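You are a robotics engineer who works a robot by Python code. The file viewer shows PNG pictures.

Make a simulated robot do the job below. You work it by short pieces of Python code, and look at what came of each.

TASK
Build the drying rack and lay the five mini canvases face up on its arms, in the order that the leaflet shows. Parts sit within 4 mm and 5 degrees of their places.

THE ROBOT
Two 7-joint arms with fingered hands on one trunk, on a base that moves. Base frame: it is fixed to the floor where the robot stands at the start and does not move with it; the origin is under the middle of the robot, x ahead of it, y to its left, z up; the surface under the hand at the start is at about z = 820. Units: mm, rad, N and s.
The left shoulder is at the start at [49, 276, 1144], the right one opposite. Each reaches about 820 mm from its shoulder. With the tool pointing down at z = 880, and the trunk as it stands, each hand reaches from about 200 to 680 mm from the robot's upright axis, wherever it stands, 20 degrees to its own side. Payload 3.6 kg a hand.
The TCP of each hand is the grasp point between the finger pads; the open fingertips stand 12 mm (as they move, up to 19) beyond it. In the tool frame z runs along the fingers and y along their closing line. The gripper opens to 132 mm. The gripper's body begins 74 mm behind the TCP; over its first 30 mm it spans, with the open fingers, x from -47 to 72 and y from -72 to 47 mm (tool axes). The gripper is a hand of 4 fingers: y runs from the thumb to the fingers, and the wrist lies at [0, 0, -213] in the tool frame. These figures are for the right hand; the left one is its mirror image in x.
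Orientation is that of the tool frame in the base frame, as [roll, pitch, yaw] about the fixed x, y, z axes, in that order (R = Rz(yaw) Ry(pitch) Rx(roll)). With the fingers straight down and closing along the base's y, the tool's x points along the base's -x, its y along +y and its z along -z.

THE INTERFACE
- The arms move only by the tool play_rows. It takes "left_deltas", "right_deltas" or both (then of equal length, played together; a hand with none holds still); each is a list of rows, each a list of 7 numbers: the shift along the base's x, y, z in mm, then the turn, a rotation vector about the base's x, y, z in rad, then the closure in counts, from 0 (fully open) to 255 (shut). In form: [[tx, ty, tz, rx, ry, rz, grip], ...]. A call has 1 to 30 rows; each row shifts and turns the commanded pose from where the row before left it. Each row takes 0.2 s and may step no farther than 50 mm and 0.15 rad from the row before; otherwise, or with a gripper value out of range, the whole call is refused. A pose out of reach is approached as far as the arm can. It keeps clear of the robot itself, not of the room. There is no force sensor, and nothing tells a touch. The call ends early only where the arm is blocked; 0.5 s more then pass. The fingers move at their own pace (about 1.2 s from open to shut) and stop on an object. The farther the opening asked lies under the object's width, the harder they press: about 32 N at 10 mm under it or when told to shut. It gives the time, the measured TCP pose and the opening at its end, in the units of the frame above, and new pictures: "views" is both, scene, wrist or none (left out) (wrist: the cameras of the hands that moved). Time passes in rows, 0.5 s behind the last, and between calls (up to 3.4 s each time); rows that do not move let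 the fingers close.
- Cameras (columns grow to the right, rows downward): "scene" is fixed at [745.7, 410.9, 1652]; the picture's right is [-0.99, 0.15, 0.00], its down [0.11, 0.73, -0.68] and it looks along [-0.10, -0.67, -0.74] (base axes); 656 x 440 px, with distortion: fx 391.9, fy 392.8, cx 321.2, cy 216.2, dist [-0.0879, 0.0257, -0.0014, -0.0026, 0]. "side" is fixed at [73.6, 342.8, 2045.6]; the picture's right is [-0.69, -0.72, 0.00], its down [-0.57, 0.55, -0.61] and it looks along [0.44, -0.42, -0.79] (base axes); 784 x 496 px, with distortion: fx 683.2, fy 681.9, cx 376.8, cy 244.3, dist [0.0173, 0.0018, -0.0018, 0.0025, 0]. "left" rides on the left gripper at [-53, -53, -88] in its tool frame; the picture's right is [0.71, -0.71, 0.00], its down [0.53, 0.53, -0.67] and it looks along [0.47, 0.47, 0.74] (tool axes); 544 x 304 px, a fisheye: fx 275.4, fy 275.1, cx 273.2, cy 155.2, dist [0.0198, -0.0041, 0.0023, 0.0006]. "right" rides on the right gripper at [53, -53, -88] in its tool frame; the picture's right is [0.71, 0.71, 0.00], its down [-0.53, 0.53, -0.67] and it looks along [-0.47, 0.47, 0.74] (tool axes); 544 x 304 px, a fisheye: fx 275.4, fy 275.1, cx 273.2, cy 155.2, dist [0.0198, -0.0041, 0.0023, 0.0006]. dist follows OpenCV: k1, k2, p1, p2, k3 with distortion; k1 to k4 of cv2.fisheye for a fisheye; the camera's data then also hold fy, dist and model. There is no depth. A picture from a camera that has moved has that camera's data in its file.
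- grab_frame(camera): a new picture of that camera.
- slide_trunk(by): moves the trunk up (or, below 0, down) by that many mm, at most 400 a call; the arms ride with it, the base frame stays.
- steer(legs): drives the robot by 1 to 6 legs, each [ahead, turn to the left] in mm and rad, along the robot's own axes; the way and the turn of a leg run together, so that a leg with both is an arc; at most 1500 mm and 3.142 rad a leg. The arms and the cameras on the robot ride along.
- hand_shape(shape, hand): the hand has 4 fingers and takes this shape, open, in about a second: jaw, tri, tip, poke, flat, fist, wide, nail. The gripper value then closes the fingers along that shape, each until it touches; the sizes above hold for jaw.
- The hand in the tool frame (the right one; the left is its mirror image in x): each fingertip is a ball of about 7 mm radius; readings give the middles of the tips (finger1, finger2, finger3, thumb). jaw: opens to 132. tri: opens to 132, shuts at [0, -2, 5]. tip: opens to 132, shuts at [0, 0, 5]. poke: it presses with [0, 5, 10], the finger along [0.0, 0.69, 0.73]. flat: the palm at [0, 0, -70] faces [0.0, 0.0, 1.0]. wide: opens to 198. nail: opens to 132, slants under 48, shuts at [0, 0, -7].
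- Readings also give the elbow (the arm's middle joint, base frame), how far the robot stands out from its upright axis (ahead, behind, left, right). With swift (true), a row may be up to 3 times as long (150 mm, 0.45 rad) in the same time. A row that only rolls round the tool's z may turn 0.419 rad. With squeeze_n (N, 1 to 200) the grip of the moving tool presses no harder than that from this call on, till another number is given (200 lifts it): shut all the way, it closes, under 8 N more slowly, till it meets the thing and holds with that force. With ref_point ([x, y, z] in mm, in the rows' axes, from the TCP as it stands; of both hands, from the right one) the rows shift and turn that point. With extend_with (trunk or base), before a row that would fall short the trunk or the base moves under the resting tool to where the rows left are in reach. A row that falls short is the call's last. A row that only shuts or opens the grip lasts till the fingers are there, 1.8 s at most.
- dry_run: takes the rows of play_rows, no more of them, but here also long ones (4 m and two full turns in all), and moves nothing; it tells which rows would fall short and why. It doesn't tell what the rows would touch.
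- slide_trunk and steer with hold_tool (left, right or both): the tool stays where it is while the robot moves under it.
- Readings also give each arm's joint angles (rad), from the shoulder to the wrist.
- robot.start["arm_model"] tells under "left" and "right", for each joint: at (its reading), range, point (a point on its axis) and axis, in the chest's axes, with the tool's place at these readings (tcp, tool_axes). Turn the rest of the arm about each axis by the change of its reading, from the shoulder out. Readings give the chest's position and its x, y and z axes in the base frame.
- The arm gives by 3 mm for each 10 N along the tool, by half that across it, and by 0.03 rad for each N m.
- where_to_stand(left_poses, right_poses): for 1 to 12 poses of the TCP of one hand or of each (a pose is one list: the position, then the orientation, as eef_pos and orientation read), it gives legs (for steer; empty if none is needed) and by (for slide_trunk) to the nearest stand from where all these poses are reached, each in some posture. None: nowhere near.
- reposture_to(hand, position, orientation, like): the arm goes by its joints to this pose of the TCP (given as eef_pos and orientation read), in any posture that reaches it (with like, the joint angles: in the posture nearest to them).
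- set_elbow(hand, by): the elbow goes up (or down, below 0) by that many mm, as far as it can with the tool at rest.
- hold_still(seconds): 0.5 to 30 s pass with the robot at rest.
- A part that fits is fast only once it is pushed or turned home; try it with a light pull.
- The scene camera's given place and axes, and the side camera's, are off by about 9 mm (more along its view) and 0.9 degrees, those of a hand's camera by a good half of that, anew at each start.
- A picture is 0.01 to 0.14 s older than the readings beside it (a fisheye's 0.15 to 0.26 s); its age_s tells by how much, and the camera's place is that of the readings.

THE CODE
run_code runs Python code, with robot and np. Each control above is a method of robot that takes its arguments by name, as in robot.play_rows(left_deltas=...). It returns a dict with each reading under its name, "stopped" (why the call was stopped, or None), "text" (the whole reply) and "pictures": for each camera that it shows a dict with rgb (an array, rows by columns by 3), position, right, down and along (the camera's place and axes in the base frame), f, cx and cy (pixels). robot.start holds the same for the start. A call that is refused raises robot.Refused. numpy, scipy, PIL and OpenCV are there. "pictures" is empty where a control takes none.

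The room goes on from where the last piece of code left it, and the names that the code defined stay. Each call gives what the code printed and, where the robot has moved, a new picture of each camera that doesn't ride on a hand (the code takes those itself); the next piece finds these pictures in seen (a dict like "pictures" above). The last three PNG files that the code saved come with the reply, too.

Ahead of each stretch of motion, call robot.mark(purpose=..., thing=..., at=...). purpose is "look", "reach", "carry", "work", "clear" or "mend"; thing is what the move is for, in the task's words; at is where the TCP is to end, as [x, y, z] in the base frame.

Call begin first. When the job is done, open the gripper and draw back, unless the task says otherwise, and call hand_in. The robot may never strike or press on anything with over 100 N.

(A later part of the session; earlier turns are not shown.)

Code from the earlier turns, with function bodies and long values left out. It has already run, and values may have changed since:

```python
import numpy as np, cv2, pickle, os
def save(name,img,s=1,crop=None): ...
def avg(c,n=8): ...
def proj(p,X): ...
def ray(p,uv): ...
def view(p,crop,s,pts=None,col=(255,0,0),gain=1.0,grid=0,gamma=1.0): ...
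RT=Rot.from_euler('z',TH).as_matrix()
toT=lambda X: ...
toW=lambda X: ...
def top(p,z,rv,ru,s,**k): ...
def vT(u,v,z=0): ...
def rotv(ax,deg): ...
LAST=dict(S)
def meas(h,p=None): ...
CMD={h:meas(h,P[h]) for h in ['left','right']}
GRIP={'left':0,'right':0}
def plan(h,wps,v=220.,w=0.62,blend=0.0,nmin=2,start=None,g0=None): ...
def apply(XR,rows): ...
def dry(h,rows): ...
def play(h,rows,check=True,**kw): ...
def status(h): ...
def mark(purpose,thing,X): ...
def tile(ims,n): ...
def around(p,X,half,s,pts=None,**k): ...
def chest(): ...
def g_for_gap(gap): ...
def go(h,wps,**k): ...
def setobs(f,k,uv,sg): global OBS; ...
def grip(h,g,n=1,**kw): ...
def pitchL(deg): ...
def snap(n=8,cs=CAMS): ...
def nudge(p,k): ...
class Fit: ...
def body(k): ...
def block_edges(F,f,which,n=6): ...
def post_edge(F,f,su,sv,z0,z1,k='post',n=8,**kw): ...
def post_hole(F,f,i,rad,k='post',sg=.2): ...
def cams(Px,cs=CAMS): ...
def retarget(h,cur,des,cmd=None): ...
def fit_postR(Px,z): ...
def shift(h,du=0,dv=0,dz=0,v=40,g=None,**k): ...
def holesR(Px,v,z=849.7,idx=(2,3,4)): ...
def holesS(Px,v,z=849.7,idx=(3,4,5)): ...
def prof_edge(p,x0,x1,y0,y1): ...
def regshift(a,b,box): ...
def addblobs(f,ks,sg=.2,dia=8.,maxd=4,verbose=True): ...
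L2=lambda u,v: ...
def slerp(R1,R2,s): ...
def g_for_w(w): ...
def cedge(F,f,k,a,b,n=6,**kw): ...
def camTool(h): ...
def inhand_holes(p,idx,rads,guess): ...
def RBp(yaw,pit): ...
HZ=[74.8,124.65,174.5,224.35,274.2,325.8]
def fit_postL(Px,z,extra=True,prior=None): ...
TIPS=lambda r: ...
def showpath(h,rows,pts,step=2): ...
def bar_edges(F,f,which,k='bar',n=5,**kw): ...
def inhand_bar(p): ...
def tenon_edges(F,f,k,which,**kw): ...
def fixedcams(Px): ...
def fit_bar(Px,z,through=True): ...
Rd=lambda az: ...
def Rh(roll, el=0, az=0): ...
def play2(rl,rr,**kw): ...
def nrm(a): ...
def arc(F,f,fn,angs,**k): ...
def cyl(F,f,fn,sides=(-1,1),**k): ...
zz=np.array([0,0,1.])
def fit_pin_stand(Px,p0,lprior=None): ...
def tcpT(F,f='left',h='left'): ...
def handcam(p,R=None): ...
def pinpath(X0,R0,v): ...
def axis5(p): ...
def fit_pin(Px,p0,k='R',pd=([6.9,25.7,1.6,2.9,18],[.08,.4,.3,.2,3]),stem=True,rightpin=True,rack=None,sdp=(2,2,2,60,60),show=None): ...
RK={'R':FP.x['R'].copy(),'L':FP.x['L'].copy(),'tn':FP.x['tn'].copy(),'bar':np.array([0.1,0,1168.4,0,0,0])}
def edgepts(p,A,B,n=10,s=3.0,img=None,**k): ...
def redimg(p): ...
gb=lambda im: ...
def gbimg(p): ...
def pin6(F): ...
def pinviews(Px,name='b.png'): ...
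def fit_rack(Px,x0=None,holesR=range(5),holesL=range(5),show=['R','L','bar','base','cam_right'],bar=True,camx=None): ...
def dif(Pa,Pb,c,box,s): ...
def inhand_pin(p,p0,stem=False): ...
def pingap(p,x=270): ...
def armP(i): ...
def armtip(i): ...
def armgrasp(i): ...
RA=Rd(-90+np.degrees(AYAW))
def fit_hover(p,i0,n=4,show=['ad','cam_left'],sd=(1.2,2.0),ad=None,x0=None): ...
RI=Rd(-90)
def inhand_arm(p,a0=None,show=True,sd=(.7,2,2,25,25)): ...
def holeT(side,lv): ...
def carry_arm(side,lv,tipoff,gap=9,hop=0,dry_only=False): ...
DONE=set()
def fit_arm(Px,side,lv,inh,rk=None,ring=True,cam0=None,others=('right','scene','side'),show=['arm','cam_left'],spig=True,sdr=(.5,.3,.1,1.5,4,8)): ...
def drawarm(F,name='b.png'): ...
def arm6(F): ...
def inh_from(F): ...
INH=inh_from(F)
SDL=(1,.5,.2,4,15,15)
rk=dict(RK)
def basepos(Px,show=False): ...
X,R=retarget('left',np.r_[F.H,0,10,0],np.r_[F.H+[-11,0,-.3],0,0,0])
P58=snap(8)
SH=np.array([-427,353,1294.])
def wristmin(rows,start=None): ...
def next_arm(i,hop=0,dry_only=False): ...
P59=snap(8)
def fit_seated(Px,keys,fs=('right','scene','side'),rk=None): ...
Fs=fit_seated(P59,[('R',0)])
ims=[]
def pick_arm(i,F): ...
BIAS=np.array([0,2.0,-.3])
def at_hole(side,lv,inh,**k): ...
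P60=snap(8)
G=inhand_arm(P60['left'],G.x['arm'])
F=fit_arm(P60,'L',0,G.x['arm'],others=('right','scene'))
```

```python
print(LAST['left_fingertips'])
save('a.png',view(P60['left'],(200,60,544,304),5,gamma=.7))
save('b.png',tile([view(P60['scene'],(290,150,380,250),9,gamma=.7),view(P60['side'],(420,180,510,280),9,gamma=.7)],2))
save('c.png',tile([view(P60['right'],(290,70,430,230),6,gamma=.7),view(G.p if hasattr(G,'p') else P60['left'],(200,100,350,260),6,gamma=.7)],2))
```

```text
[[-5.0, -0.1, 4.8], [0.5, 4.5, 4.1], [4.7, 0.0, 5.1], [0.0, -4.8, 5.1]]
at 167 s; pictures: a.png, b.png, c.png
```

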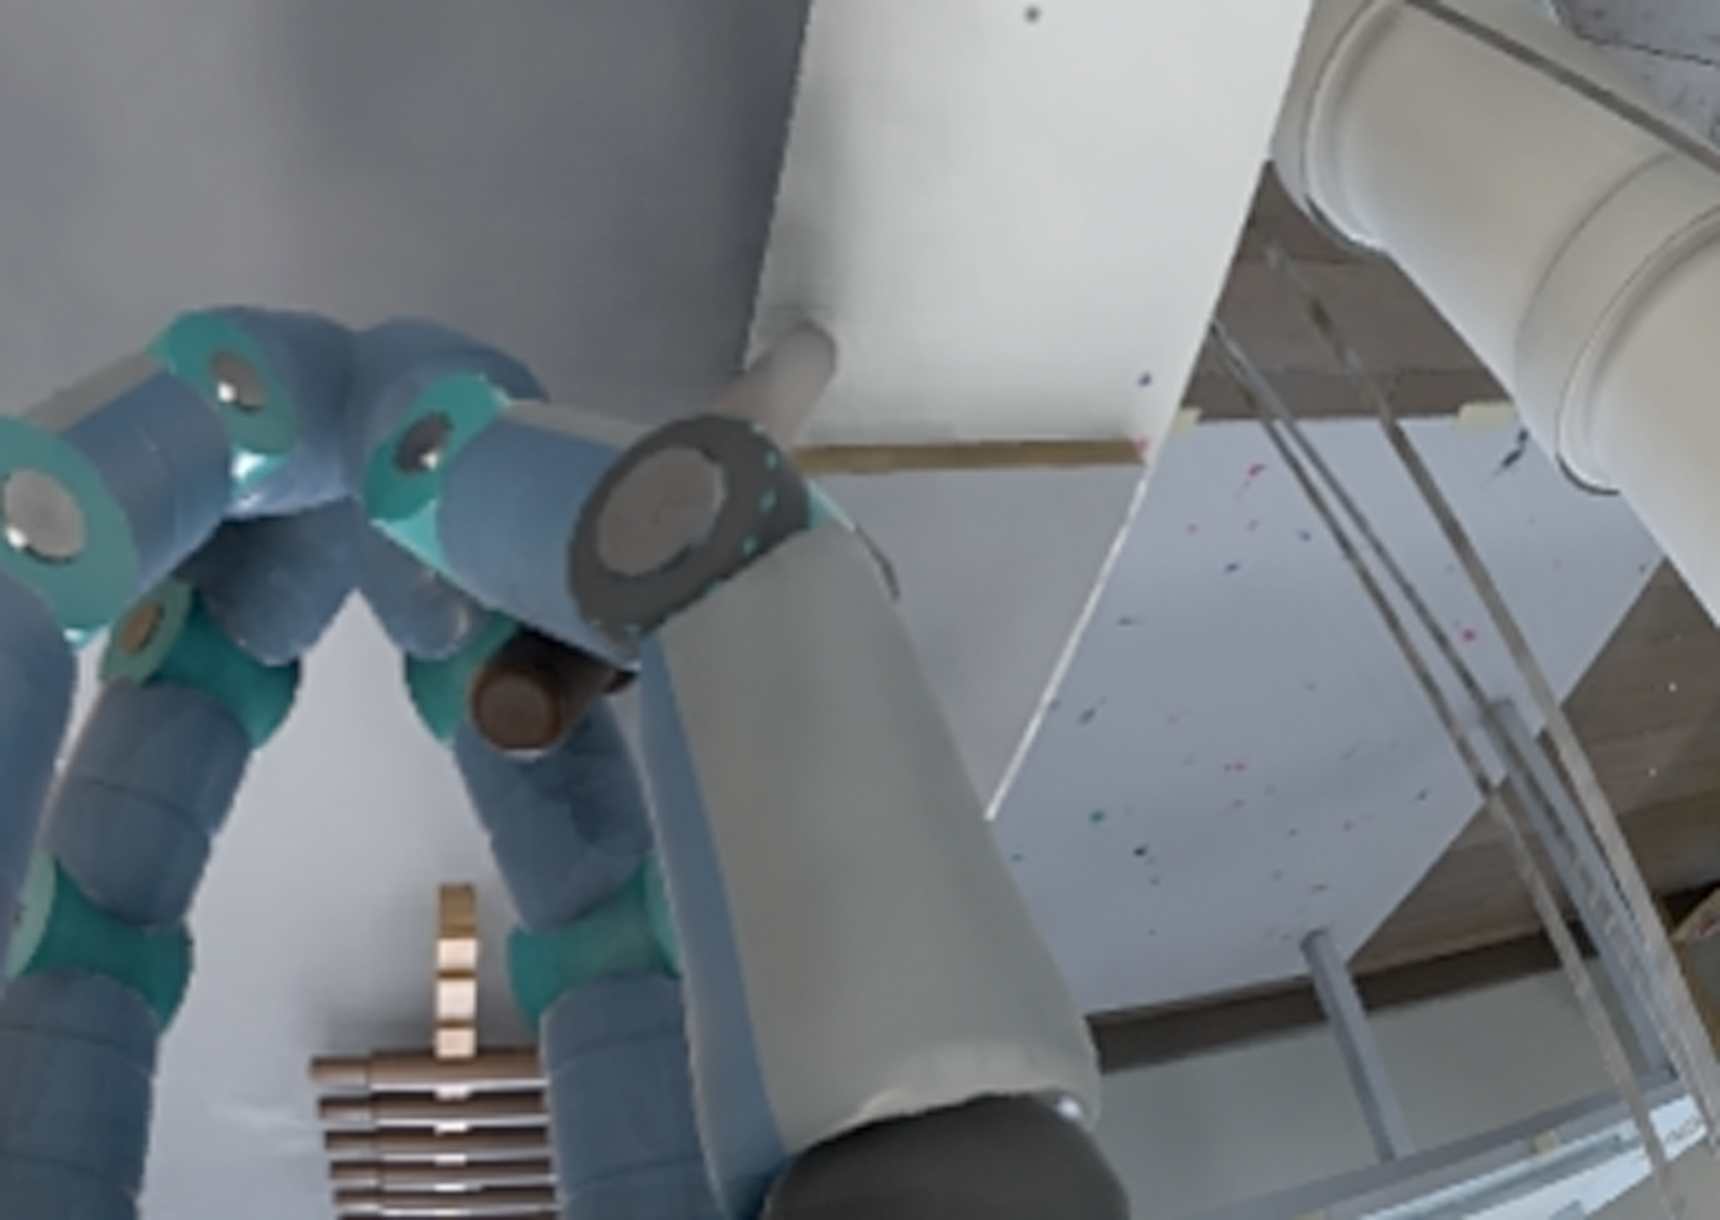

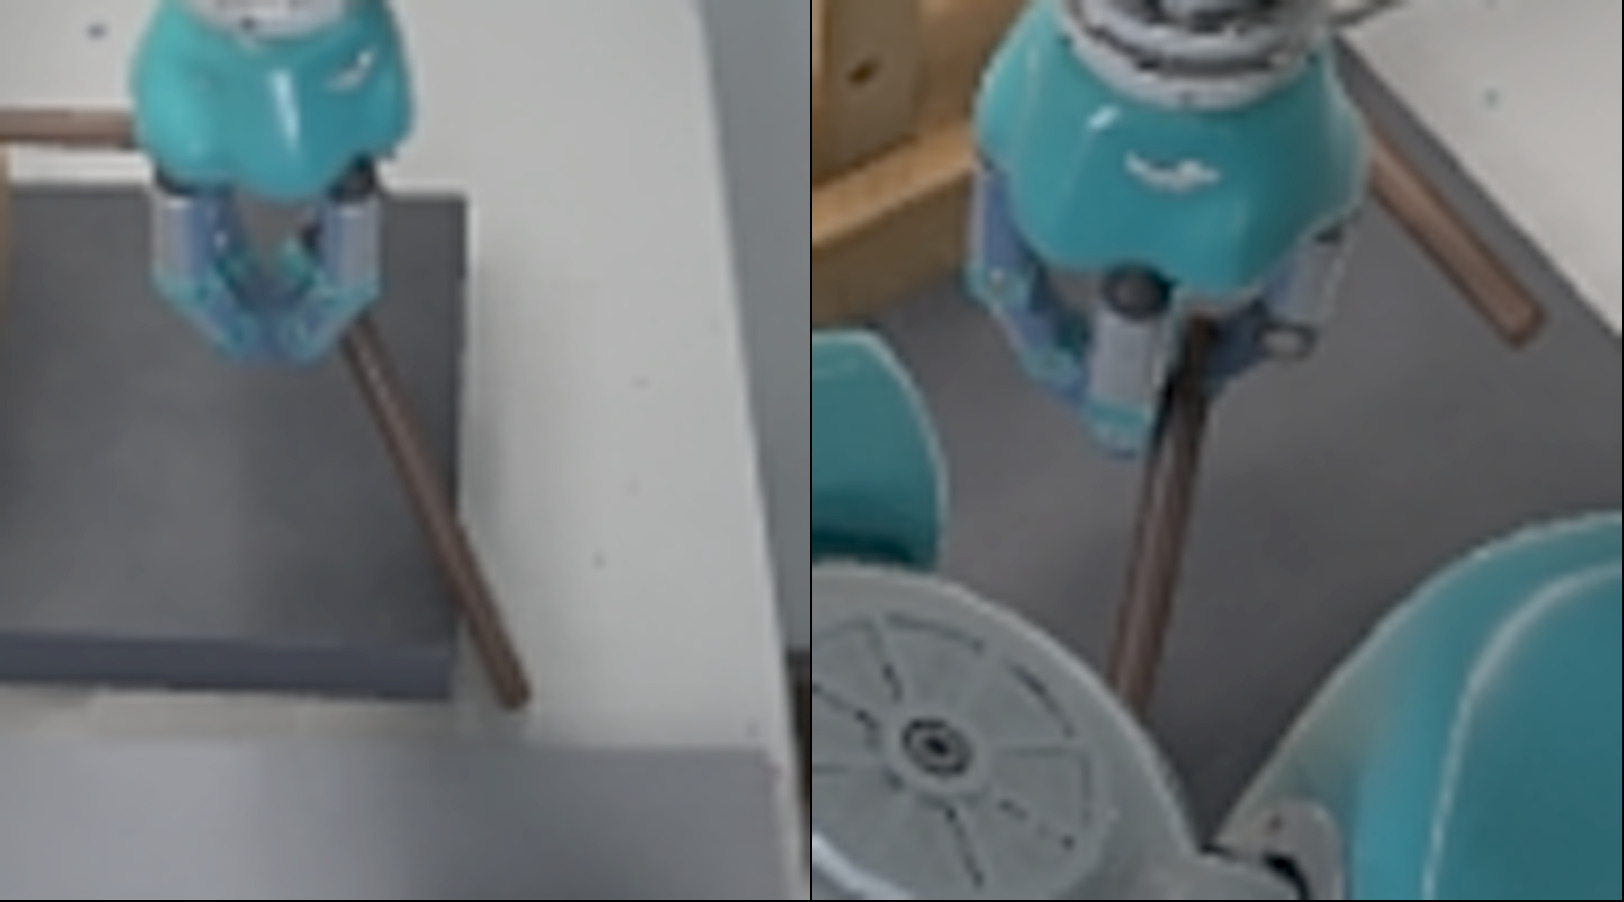

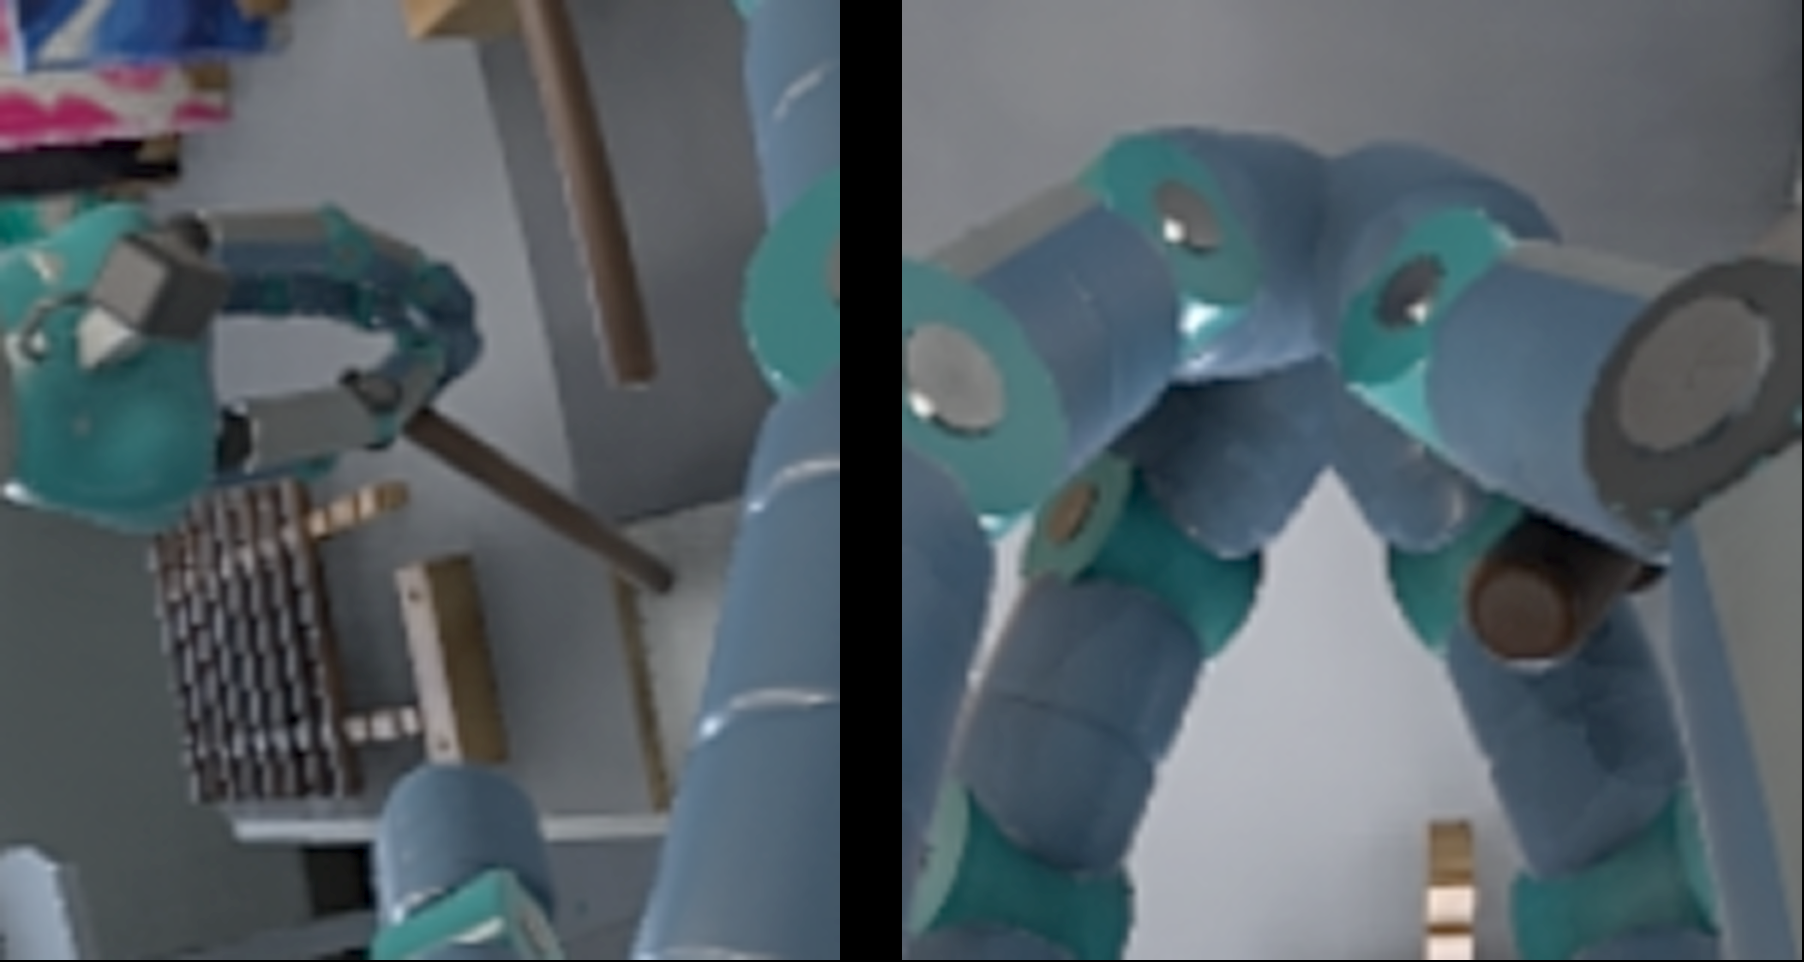

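```python
c=cams(P60); c.update(fixedcams(P60))
def px(crop0,s,xy,off=0): return np.array([crop0[0]+(xy[0]-off)/s-.5,crop0[1]+xy[1]/s-.5])
def tri2(obs):
    A=np.zeros((3,3)); b=np.zeros(3)
    for p,uv in obs:
        d=ray(p,uv).ravel(); M=np.eye(3)-np.outer(d,d); w=1/(np.linalg.norm(p['position']-toW([-180,80,880]))/p['f'])**2; A+=w*M; b+=w*M@p['position']
    X=np.linalg.solve(A,b); print([np.round(proj(p,X)[0]-uv,1).tolist() for p,uv in obs]); return toT(X)
butt=tri2([(c['scene'],px((290,150),9,(515,697))),(c['right'],px((290,70),6,(665,582))),(c['left'],px((200,60),5,(805,352)))])
tip=tri2([(c['right'],px((290,70),6,(345,378))),(c['left'],px((200,60),5,(515,708))),(c['scene'],px((290,150),9,(307,235)))])
print(butt,tip,np.linalg.norm(tip-butt))
d=nrm(tip-butt)
FD=Fit({k:c[k] for k in('left','right','scene','side')},{'b':(butt,[3,3,3]),'t':(tip,[3,3,3])},campri={'left':(1,2),'right':(.7,2),'scene':(.3,.3),'side':(.3,.3)})
Pq=lambda x,s:x['b']+nrm(x['t']-x['b'])*s
cyl(FD,'scene',lambda x:(Pq(x,5),Pq(x,115),5.8),n=12,minstr=2,smax=2); cyl(FD,'right',lambda x:(Pq(x,5),Pq(x,125),5.8),n=12,minstr=2,smax=2.5); cyl(FD,'side',lambda x:(Pq(x,62),Pq(x,120),5.8),n=8,minstr=2,smax=2)
cyl(FD,'left',lambda x:(Pq(x,3),Pq(x,35),5.8),n=4,minstr=1.5); arc(FD,'left',lambda x:(x['t'],nrm(x['t']-x['b']),3.8),[100,130,160,190,220,250],minstr=2)
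arc(FD,'scene',lambda x:(x['b'],nrm(x['t']-x['b']),5.5),[0,40,-40]); arc(FD,'right',lambda x:(x['b'],nrm(x['t']-x['b']),5.5),[0,40,-40])
FD.solve(show=['b','t']); d=nrm(FD.x['t']-FD.x['b']); print('len',np.linalg.norm(FD.x['t']-FD.x['b']),'dir',d.round(3).tolist(),'elev',np.degrees(np.arcsin(d[2])),'az',np.degrees(np.arctan2(d[1],d[0])))
Xm,Rm=meas('left'); print('tcp',toT(Xm),'tip rel',FD.x['t']-toT(Xm))
save('a.png',tile([top(c['scene'],820,(330,-130),(-20,-330),1.9),top(c['scene'],828.5,(330,-130),(-20,-330),1.9)],2))
P61=snap(4); print([regshift(P60[k],P61[k],b) for k,b in(('scene',(325,185,352,230)),('right',(360,140,405,170)))])
```

```text
[[0.2, -0.1], [0.2, -0.2], [0.0, 0.1]]
[[0.9, 0.2], [-0.5, 0.4], [0.5, -0.4]]
[-208.9  105.5  823.2] [-140.5   39.5  956.3] 163.5440443412915
  b [-209.45, 107.35, 823.39] sd [0.53, 0.76, 0.82]
  t [-141.02, 38.24, 957.25] sd [0.69, 1.29, 1.37]
len 165.46669686956582 dir [0.414, -0.418, 0.809] elev 53.99945607604847 az -45.28092498803051
tcp [-129.    43.9  928.3] tip rel [-12.   -5.7  29. ]
[array([0., 0., 1.]), array([0., 0., 1.])]
at 167 s; pictures: a.png
```

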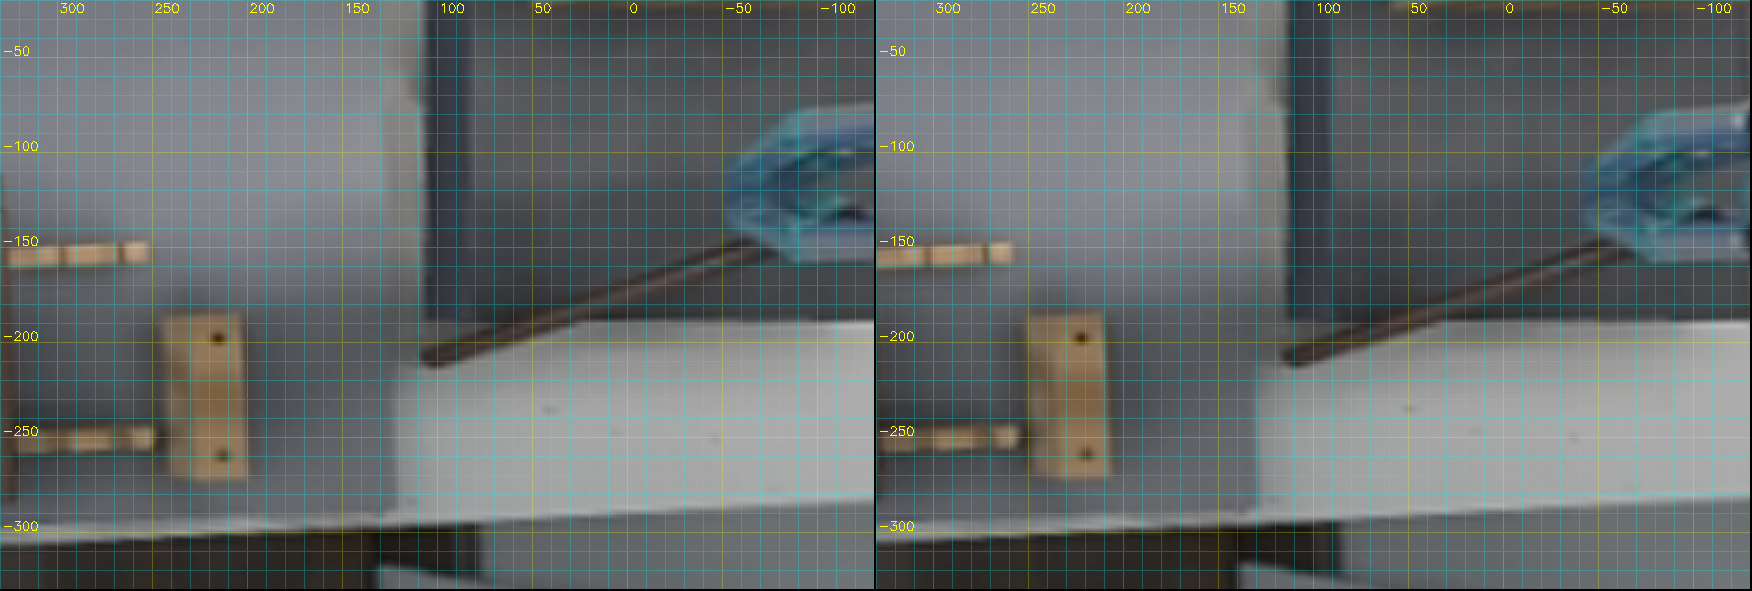

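```python
ims=[]
tp=Xm+TIPS(5)@Rm.T
for f,crop_,s in (('right',(325,95,385,155),14),('scene',(302,160,342,200),21)):
    im=FD.draw(f,crop_,s,gamma=.6); cc=FD.cam(f)
    for X,col in [(q,(255,255,0)) for q in tp]+[(toW(FD.x['t']-d*s_),(255,0,255)) for s_ in(0,18,30,45)]:
        q=(proj(cc,X)[0]-crop_[:2]+.5)*s; cv2.drawMarker(im,(int(q[0]),int(q[1])),col,cv2.MARKER_CROSS,13,2)
    ims.append(im)
save('a.png',tile(ims,2)); ims=[]
for f,crop_,s in (('left',(250,110,380,240),7),('side',(438,195,483,240),20)):
    im=FD.draw(f,crop_,s,gamma=.6); cc=FD.cam(f)
    for X,col in [(q,(255,255,0)) for q in tp]+[(toW(FD.x['t']-d*s_),(255,0,255)) for s_ in(0,18,30,45)]:
        q=(proj(cc,X)[0]-crop_[:2]+.5)*s; cv2.drawMarker(im,(int(q[0]),int(q[1])),col,cv2.MARKER_CROSS,13,2)
    ims.append(im)
save('b.png',tile(ims,2))
```

```text
at 167 s; pictures: a.png, b.png
```

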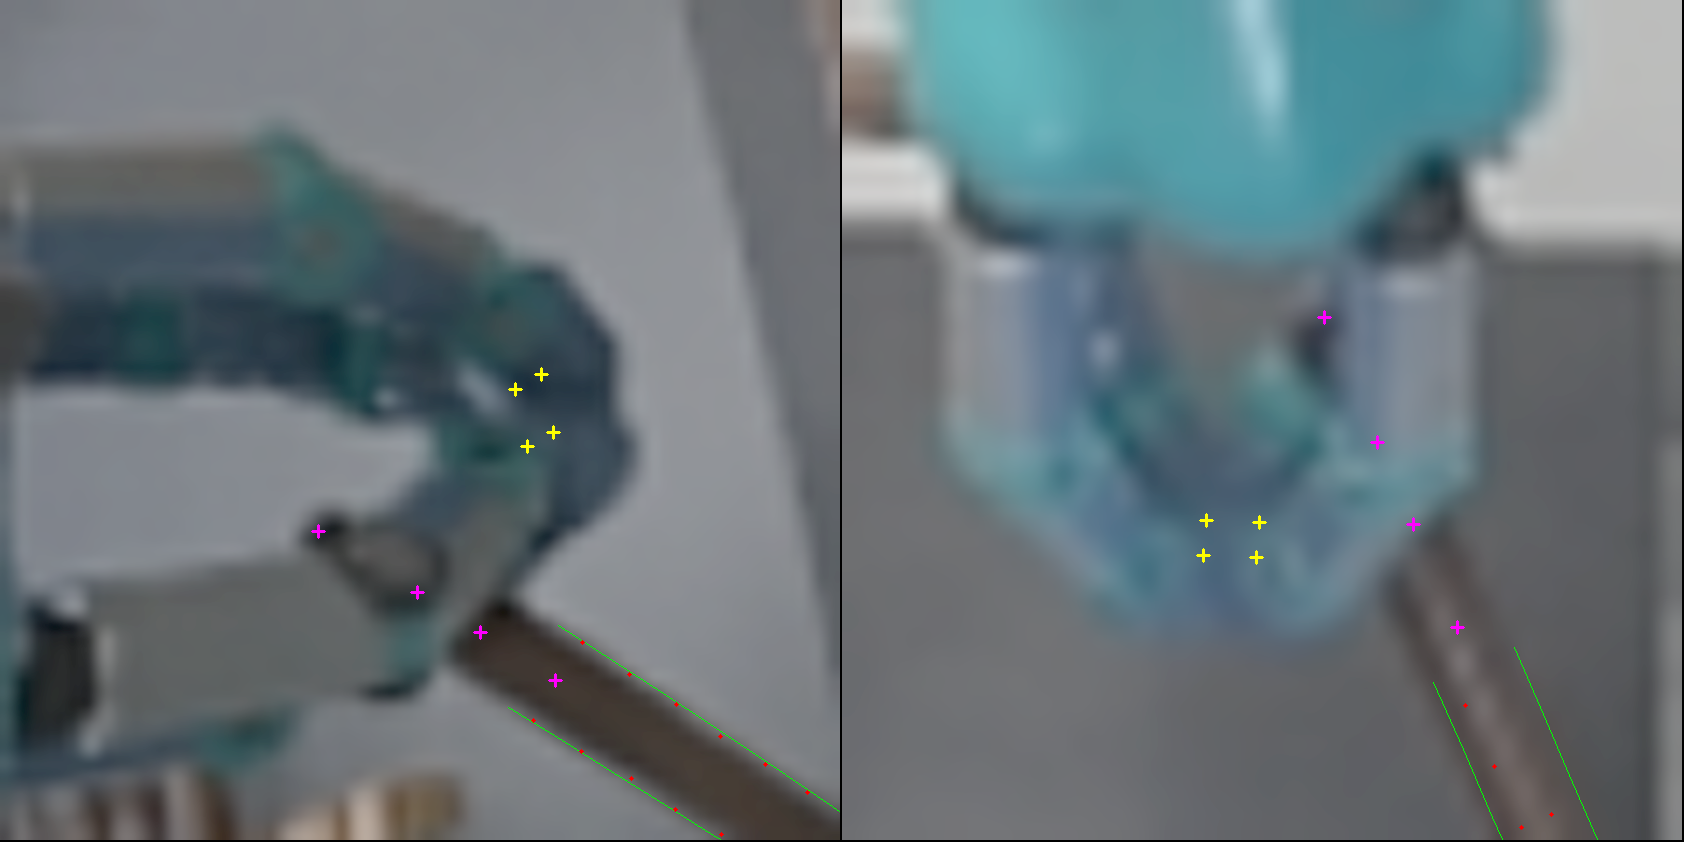

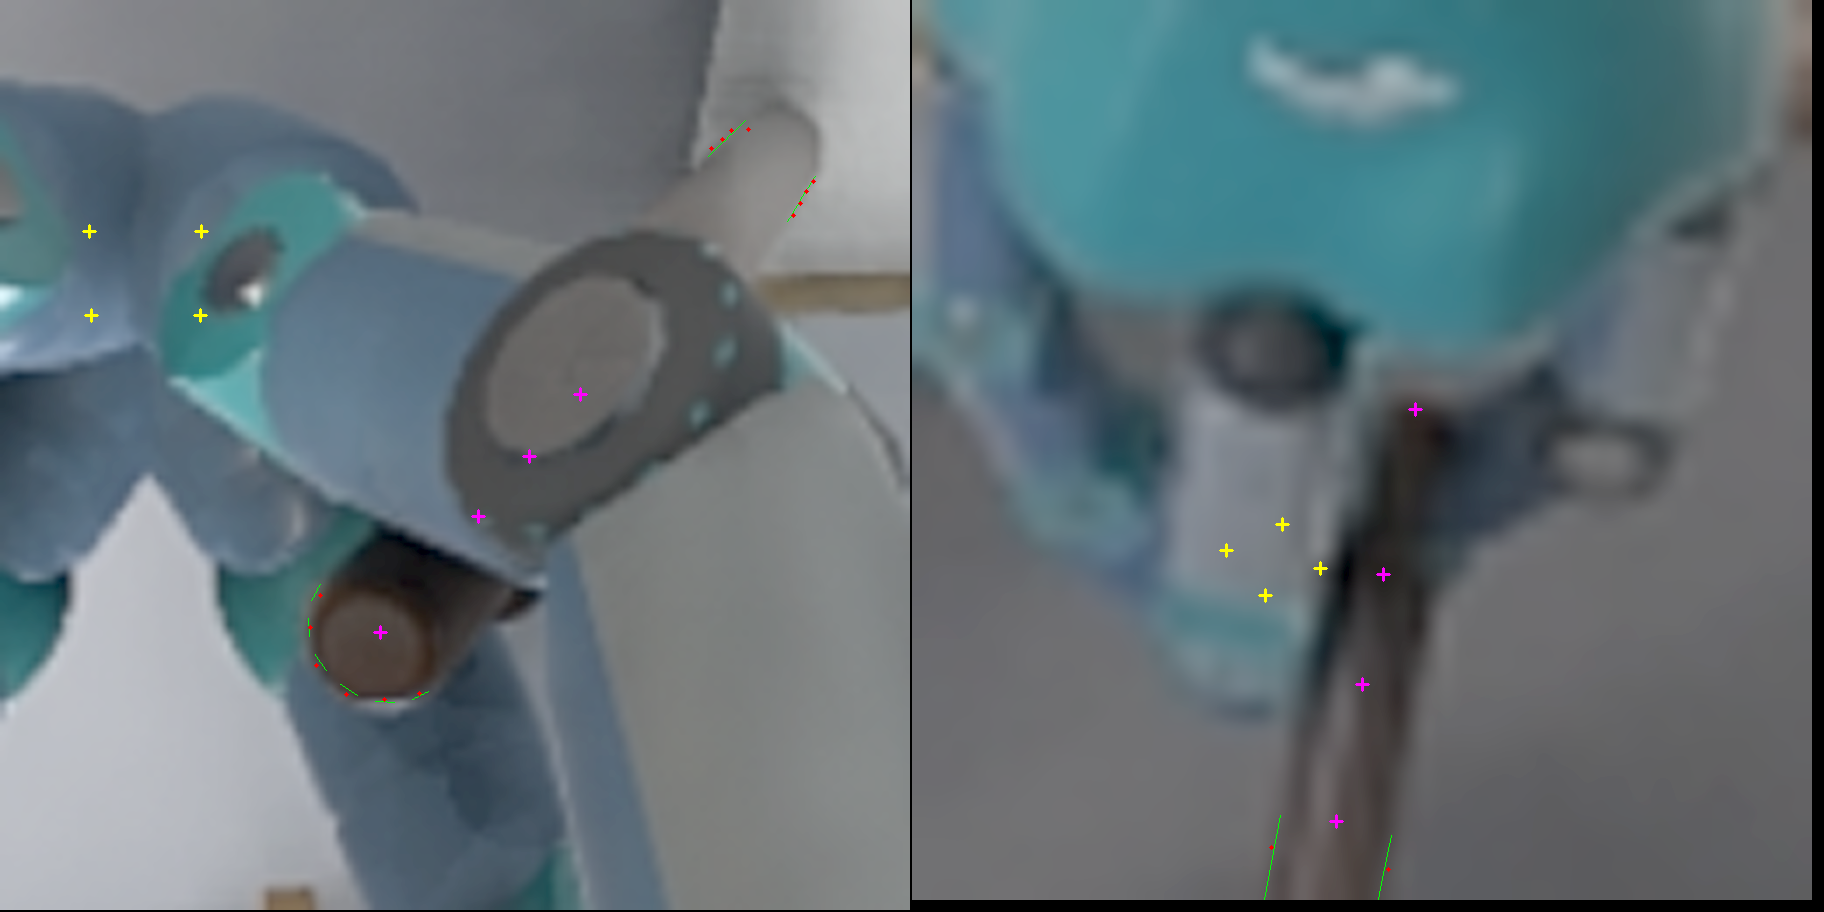

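```python
ch=handcam(P60['left'],RI)
def onfinger(uv,e_r,off):
    n=np.array([-e_r[1],e_r[0],0.]); o=toT(ch['position']); 
    if n@o<0: n=-n
    dd=ray(ch,uv).ravel()@RT; t=(off-n@o)/(n@dd); X=o+t*dd; return round(X@e_r,1),round(X[2],1)
er=nrm([-1,-1,0]); ef=nrm([1,-1,0])
for off in (6,7,8,9):
    print(off,'rear distal',onfinger(px((250,110),7,(245,268)),er,off),'rear knuckle',onfinger(px((250,110),7,(578,365)),er,off),'front distal',onfinger(px((200,60),5,(235,380)),ef,off),'front knuckle',onfinger(px((200,60),5,(42,517)),ef,off))
def fingersegs(chain):
    S_=[]
    for su,sv in((1,1),(1,-1),(-1,1),(-1,-1)):
        e=nrm([su,sv,0]); P_=[e*r+zz*z for r,z,_ in chain]
        for k in range(len(chain)-1): S_.append(((su,sv,k),P_[k],P_[k+1],chain[k+1][2]))
    return S_
def segdist(a,b,c_,d_):
    t=np.linspace(0,1,60)[:,None]; A=a+(b-a)*t; w=d_-c_; s=np.clip((A-c_)@w/(w@w),0,1); D=np.linalg.norm(A-c_-s[:,None]*w,axis=1); i=D.argmin(); return D[i],A[i],s[i]
def clear(tipr,dr,chain,verbose=False):
    out={}
    for key,a,b,r in fingersegs(chain):
        d1,A,s=segdist(a,b,tipr-dr*18.3,tipr-dr*167); d2,A2,s2=segdist(a,b,tipr,tipr-dr*18.3); v=min(d1-5.85-r,d2-3.9-r)
        if key[:2] not in out or v<out[key[:2]][0]: out[key[:2]]=(round(v,1),key[2],round(18.3+148.7*s if d1-5.85<d2-3.9 else 18.3*s2))
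    return out
Xt,Rt=tcpT(FD); Q=RT.T@Rt@RI.T@RT; tipr=Q.T@(FD.x['t']-Xt); dr=Q.T@d; print(Xt,tipr,dr)
for chain in ([(5,-5,7.5),(19,1,7.5),(41,22,7.7),(36,68,8)],):
    print(clear(tipr,dr,chain))
```

```text
6 rear distal (np.float64(13.8), np.float64(10.0)) rear knuckle (np.float64(32.0), np.float64(31.4)) front distal (np.float64(18.5), np.float64(6.7)) front knuckle (np.float64(31.2), np.float64(31.5))
7 rear distal (np.float64(14.7), np.float64(11.5)) rear knuckle (np.float64(32.5), np.float64(32.5)) front distal (np.float64(19.2), np.float64(8.3)) front knuckle (np.float64(31.7), np.float64(32.6))
8 rear distal (np.float64(15.5), np.float64(13.1)) rear knuckle (np.float64(33.0), np.float64(33.7)) front distal (np.float64(19.9), np.float64(9.9)) front knuckle (np.float64(32.2), np.float64(33.7))
9 rear distal (np.float64(16.4), np.float64(14.7)) rear knuckle (np.float64(33.5), np.float64(34.8)) front distal (np.float64(20.7), np.float64(11.5)) front knuckle (np.float64(32.7), np.float64(34.8))
[-129.    44.6  928.5] [-11.9  -6.3  28.8] [ 0.4 -0.4  0.8]
{(1, 1): (np.float64(15.8), 0, 25), (1, -1): (np.float64(16.7), 0, 22), (-1, 1): (np.float64(-0.6), 1, 31), (-1, -1): (np.float64(6.5), 1, 18)}
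at 167 s; pictures: none, as the robot has not moved
```

```python
for chain in ([(5,-5,7.5),(17,9,7.5),(32.5,33,7.7),(34,72,8)],[(5,-5,7.5),(17,7,8),(32.5,32,8),(34,72,8)],[(5,-5,7.5),(20,6,8),(36,30,8),(36,72,8)]):
    print(clear(tipr,dr,chain))
chain=[(5,-5,7.5),(17,9,7.5),(32.5,33,7.7),(34,72,8)]
def drawchain(cc,crop_,s,chain,Xt,Q):
    im=view(cc,crop_,s,gamma=.6)
    for key,a,b,r in fingersegs(chain):
        A,B=toW(Xt+Q@a),toW(Xt+Q@b)
        for sg in(-1,1):
            A2,B2=Fit.sil(cc,A,B,sg*r); q=((proj(cc,np.array([A2,B2]))-crop_[:2]+.5)*s).astype(int); cv2.line(im,tuple(map(int,q[0])),tuple(map(int,q[1])),(255,255,0) if key[1]<0 else (255,0,255),1)
    return im
save('a.png',tile([drawchain(FD.cam('right'),(315,95,385,155),13,chain,Xt,Q),drawchain(FD.cam('scene'),(302,160,342,200),20,chain,Xt,Q)],2))
save('b.png',drawchain(FD.cam('left'),(150,100,400,290),6,chain,Xt,Q))
```

```text
{(1, 1): (np.float64(15.8), 0, 25), (1, -1): (np.float64(16.7), 0, 22), (-1, 1): (np.float64(-0.6), 1, 23), (-1, -1): (np.float64(2.1), 1, 7)}
{(1, 1): (np.float64(15.3), 0, 25), (1, -1): (np.float64(16.2), 0, 22), (-1, 1): (np.float64(-0.9), 1, 24), (-1, -1): (np.float64(2.5), 1, 18)}
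{(1, 1): (np.float64(15.3), 0, 25), (1, -1): (np.float64(16.2), 0, 22), (-1, 1): (np.float64(-0.9), 1, 28), (-1, -1): (np.float64(4.1), 1, 18)}
at 167 s; pictures: a.png, b.png
```

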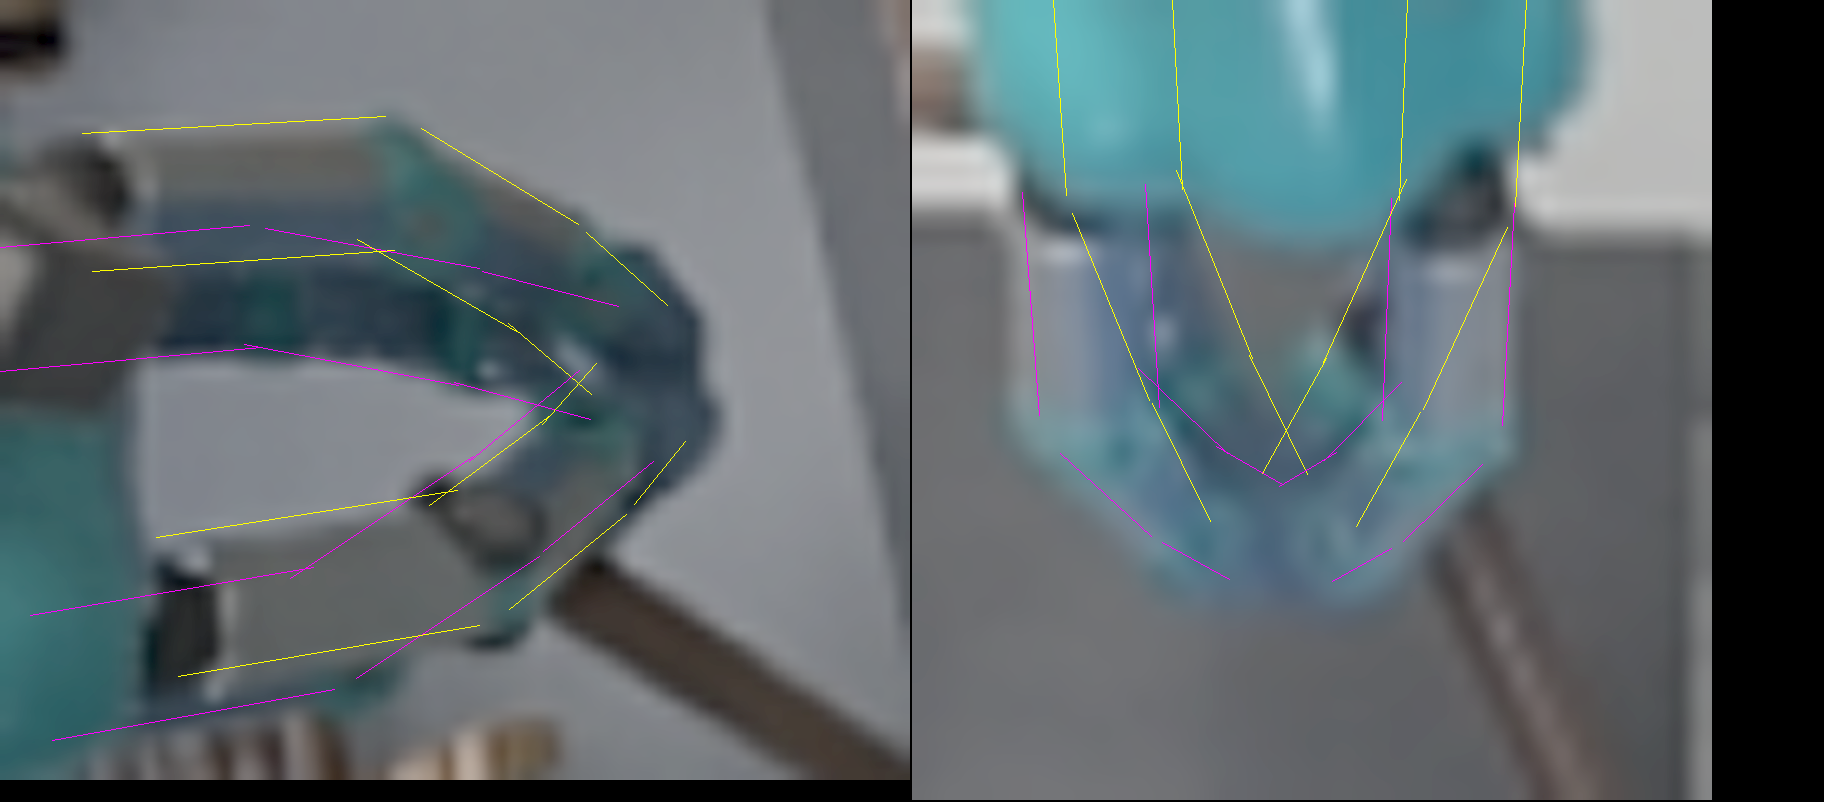

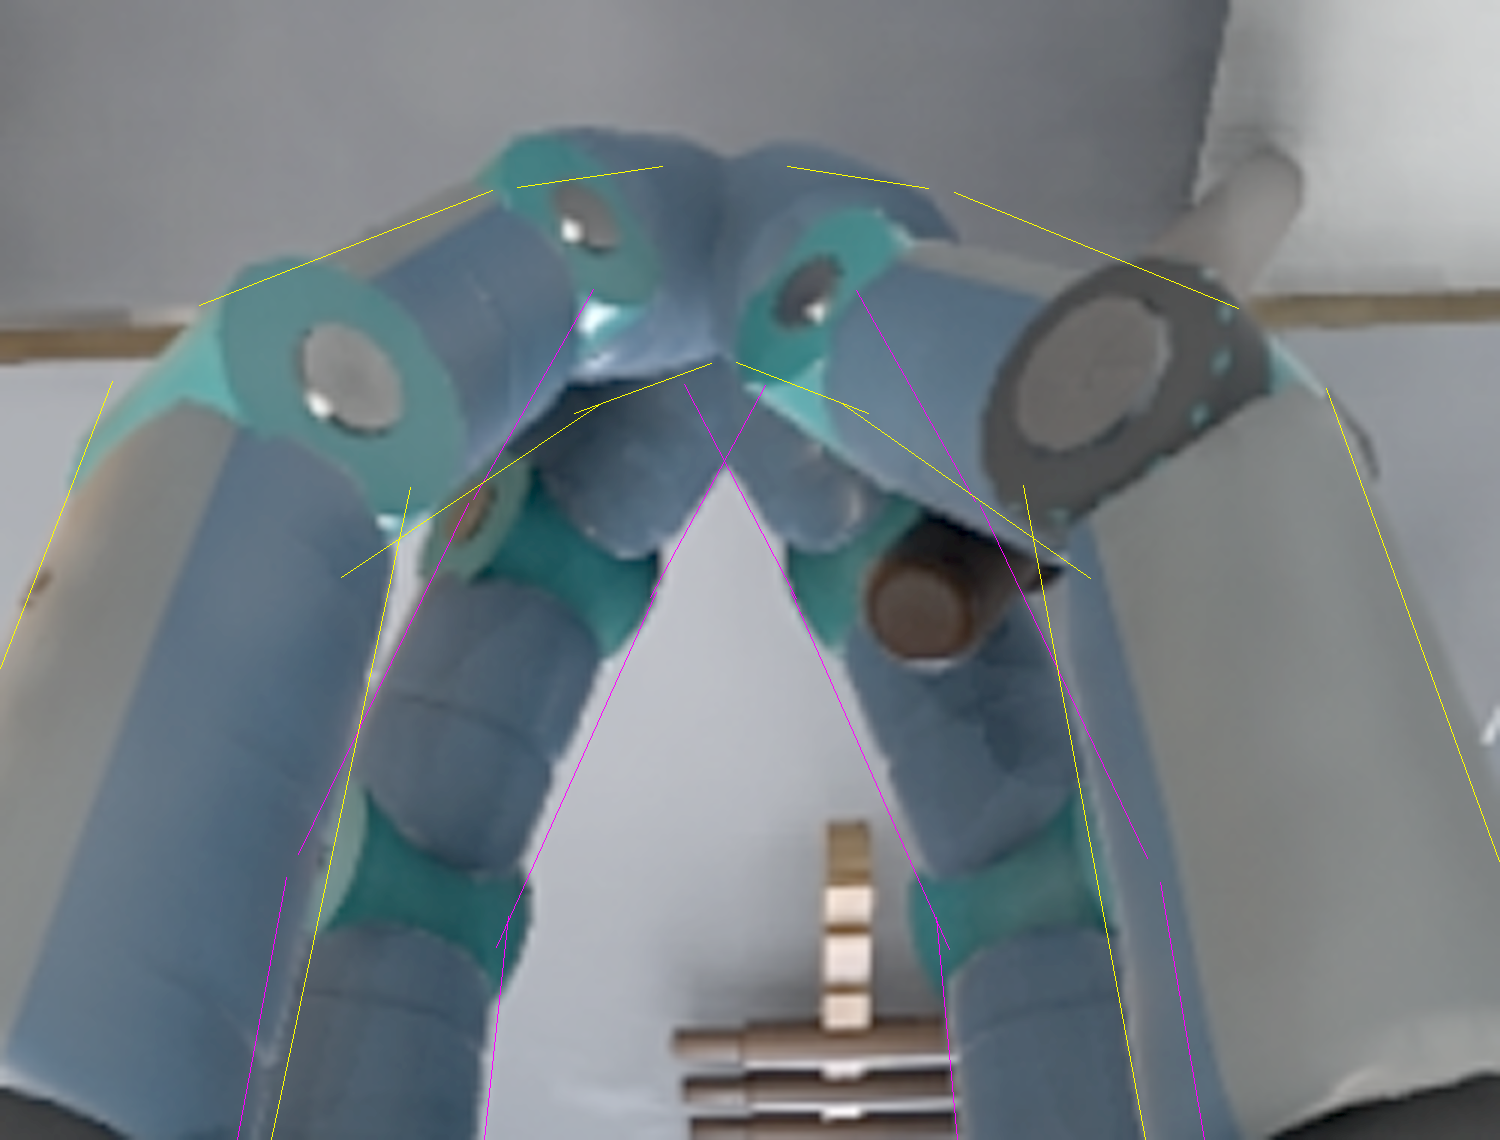

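```python
chain=[(5,-5,7.5),(18,7,7.6),(32.5,32.5,7.7),(34,72,8)]; SEG=fingersegs(chain)
from scipy.optimize import fsolve
def linegap(p,dr,key):
    out=[]
    for k,a,b,r in SEG:
        if k[:2]!=key: continue
        M=np.eye(3)-np.outer(dr,dr); a2,b2=M@(a-p),M@(b-p); w=b2-a2; s=np.clip(-(a2@w)/(w@w),0,1); out.append((np.linalg.norm(a2+s*w)-r-5.85,(a+s*(b-a)-p)@dr))
    return min(out)
def apex(dr,p0):
    e1=nrm(np.cross(zz,dr)); e2=np.cross(dr,e1)
    f=lambda q:[linegap(p0+q[0]*e1+q[1]*e2,dr,k)[0] for k in((-1,1),(-1,-1))]
    q=fsolve(f,[0,0]); p=p0+q[0]*e1+q[1]*e2; t=np.mean([linegap(p,dr,k)[1] for k in((-1,1),(-1,-1))]); return p+t*dr,f(q)
Dw=d.copy(); Tw=FD.x['t'].copy(); hn=nrm(np.cross(zz,Dw)); AZ=np.degrees(np.arctan2(Dw[1],Dw[0]))
def Qof(yaw,tilt): return rotv(hn,-tilt)@rotv(zz,yaw)
p0=tipr-dr*18; steps=[]
for yaw,tilt,s in ((0,0,None),(-8,4,26),(-20,10,32),(-33,18,39),(AZ,26,48),(AZ,30,62),(AZ,34,78),(AZ,42,92),(AZ,50,99)):
    Qk=Qof(yaw,tilt); drk=Qk.T@Dw; p0,res=apex(drk,p0)
    if s is None: s=(tipr-p0)@dr
    Xk=Tw-Dw*s-Qk@p0; tr=Qk.T@(Tw-Xk); steps.append((Xk,Qk))
    print(round(yaw),tilt,'s',round(s),'apex',p0.round(1),'rel dir',drk.round(2).tolist(),'tcp',Xk.round(1),'tip rel',tr.round(0),{k:float(v[0]) for k,v in clear(tr,drk,chain).items()},'tcp along',round((Tw-Xk)@Dw,1))
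print(Xt)
```

```text
0 0 s 17 apex [-18.7  -0.5  14.6] rel dir [0.41, -0.42, 0.81] tcp [-129.2   45.7  929.1] tip rel [-12.  -7.  28.] {(1, 1): 15.3, (1, -1): 15.9, (-1, 1): 0.0, (-1, -1): 2.0} tcp along 21.0
-8 4 s 26 apex [-17.9  -0.3  13.6] rel dir [0.51, -0.39, 0.77] tcp [-133.3   46.2  923.6] tip rel [ -5. -10.  34.] {(1, 1): 14.8, (1, -1): 15.1, (-1, 1): 0.0, (-1, -1): 0.0} tcp along 27.3
-20 10 s 32 apex [-16.8  -0.1  12.2] rel dir [0.65, -0.31, 0.69] tcp [-137.1   44.6  922. ] tip rel [  4. -10.  34.] {(1, 1): 13.4, (1, -1): 9.5, (-1, 1): 0.0, (-1, -1): 0.0} tcp along 29.5
-33 18 s 39 apex [-15.8   0.   11.2] rel dir [0.79, -0.17, 0.59] tcp [-142.    44.   919.8] tip rel [15. -7. 34.] {(1, 1): 11.2, (1, -1): 5.2, (-1, 1): 0.0, (-1, -1): 0.0} tcp along 33.1
-45 26 s 48 apex [-14.8  -0.   11.6] rel dir [0.88, 0.0, 0.47] tcp [-148.    45.3  914.5] tip rel [28.  0. 34.] {(1, 1): 6.0, (1, -1): 6.0, (-1, 1): 0.0, (-1, -1): 0.0} tcp along 40.4
-45 30 s 62 apex [-14.3  -0.   11.8] rel dir [0.91, 0.0, 0.41] tcp [-153.8   51.1  904. ] tip rel [42. -0. 37.] {(1, 1): 4.9, (1, -1): 4.9, (-1, 1): 0.0, (-1, -1): 0.0} tcp along 53.7
-45 34 s 78 apex [-13.8   0.   12. ] rel dir [0.94, 0.0, 0.34] tcp [-160.5   57.9  891.9] tip rel [59. -0. 39.] {(1, 1): 4.0, (1, -1): 4.0, (-1, 1): 0.0, (-1, -1): 0.0} tcp along 69.1
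-45 42 s 92 apex [-12.7   0.   12.3] rel dir [0.98, -0.0, 0.21] tcp [-166.6   64.1  882.2] tip rel [77. -0. 31.] {(1, 1): 2.4, (1, -1): 2.4, (-1, 1): 0.0, (-1, -1): 0.0} tcp along 82.1
-45 50 s 99 apex [-11.4   0.   12.5] rel dir [1.0, -0.0, 0.07] tcp [-170.1   67.6  877.9] tip rel [87. -0. 19.] {(1, 1): 0.9, (1, -1): 0.9, (-1, 1): 0.0, (-1, -1): 0.0} tcp along 88.5
[-129.    44.6  928.5]
at 167 s; pictures: none, as the robot has not moved
```

```python
upn=np.cross(Dw,hn); print(upn)
OFF=np.array([-1.0,1.0,.5])
def mendpose(k): Xk,Qk=steps[k]; return toW(Xk-OFF+.6*upn),RT@Qk@RT.T@RI
wp=[mendpose(k)+(255,) for k in range(1,6)]
rows=plan('left',wp,v=35,w=.35); print(len(rows),dry('left',rows+plan('left',[mendpose(k)+(255,) for k in range(6,9)],v=35,w=.35,start=apply(CMD['left'],rows))))
mark('mend','the slipped arm',wp[-1][0]); play('left',rows); status('left')
P62=snap(8)
def fit_dowel(Px,b0,t0,fs=('left','right','scene','side'),spans=None,sd=3):
    c=cams(Px); c.update(fixedcams(Px)); F=Fit({k:c[k] for k in fs},{'m':((b0+t0)/2,[sd]*3),'r':([0,0,0],[40,40,40])},campri={'left':(1,2),'right':(.7,2),'scene':(.3,.3),'side':(.3,.3)})
    d0=nrm(t0-b0); ax=lambda x:nrm(d0+np.cross(x['r']*1e-3,d0)); Pq=lambda x,s:x['m']+ax(x)*(83.5-s)   # s from the tip
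    for f,sp in (spans or {}).items():
        for a,b in sp: cyl(F,f,lambda x,a=a,b=b:(Pq(x,a),Pq(x,b),5.8 if a>18 else 3.87),n=max(3,int((b-a)/6)),minstr=2,smax=4 if f=='left' else 2.5)
    for f in fs:
        if f!='side': arc(F,f,lambda x:(Pq(x,167),ax(x),5.5),[0,35,-35],minstr=2); arc(F,f,lambda x:(Pq(x,.4),ax(x),3.6),[0,35,-35],minstr=2)
    F.solve(searches=(5,3,2,1.5),show=[]); F.t=Pq(F.x,0); F.b=Pq(F.x,167); F.dd=ax(F.x); X,R=tcpT(F); F.Q=RT.T@R@RI.T@RT; F.X=X
    print('butt',F.b.round(1),'tip',F.t.round(1),'elev',round(np.degrees(np.arcsin(F.dd[2])),1),'az',round(np.degrees(np.arctan2(F.dd[1],F.dd[0])),1),'tip in hand',(F.Q.T@(F.t-X)).round(1),'dir',(F.Q.T@F.dd).round(3).tolist(),'tcp along',round((F.t-X)@F.dd,1)); return F
def drawdowel(F):
    ims=[]
    for f,h,s in (('right',(55,55),5),('scene',(36,36),7),('side',(45,45),6)):
        if f in F.c: u_,v_=proj(F.cam(f),toW(F.x['m']))[0].astype(int); ims.append(F.draw(f,(u_-h[0],v_-h[1],u_+h[0],v_+h[1]),s,gamma=.7))
    save('b.png',tile(ims,3)); save('a.png',F.draw('left',(0,30,544,304),3))
FD2=fit_dowel(P62,FD.x['t']-167*Dw,FD.x['t'],spans={'right':[(85,160)],'scene':[(100,160)],'left':[(3,15),(110,160)]}); drawdowel(FD2)
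```

```text
[-0.6  0.6  0.6]
17 left hand would fall short: row 21, 22, 23, 24 (row 21: joint 5 at its end (1 is at the shoulder); short by 4.0 mm and 0.035 rad; another posture of the arm reaches the last pose; with extend_with the robot looks for a place from which the rows are in reach)
t=170.6 left cmd [-153.1   50.5  903.9] meas-cmd [-0.8  0.8 -0.4] mrad [-3.2 -0.1  0.1] w 0.0 q [1.35, 0.96, -1.97, 2.07, -2.65, 0.96, -0.48] elbow [-112.6  318.8 1274.8]
butt [-209.7  106.8  823.2] tip [-140.9   42.3  960.9] elev 55.6 az -43.1 tip in hand [42.2  2.3 41.8] dir [0.902, 0.02, 0.43] tcp along 56.2
at 171 s; pictures: scene, side, b.png, a.png
```

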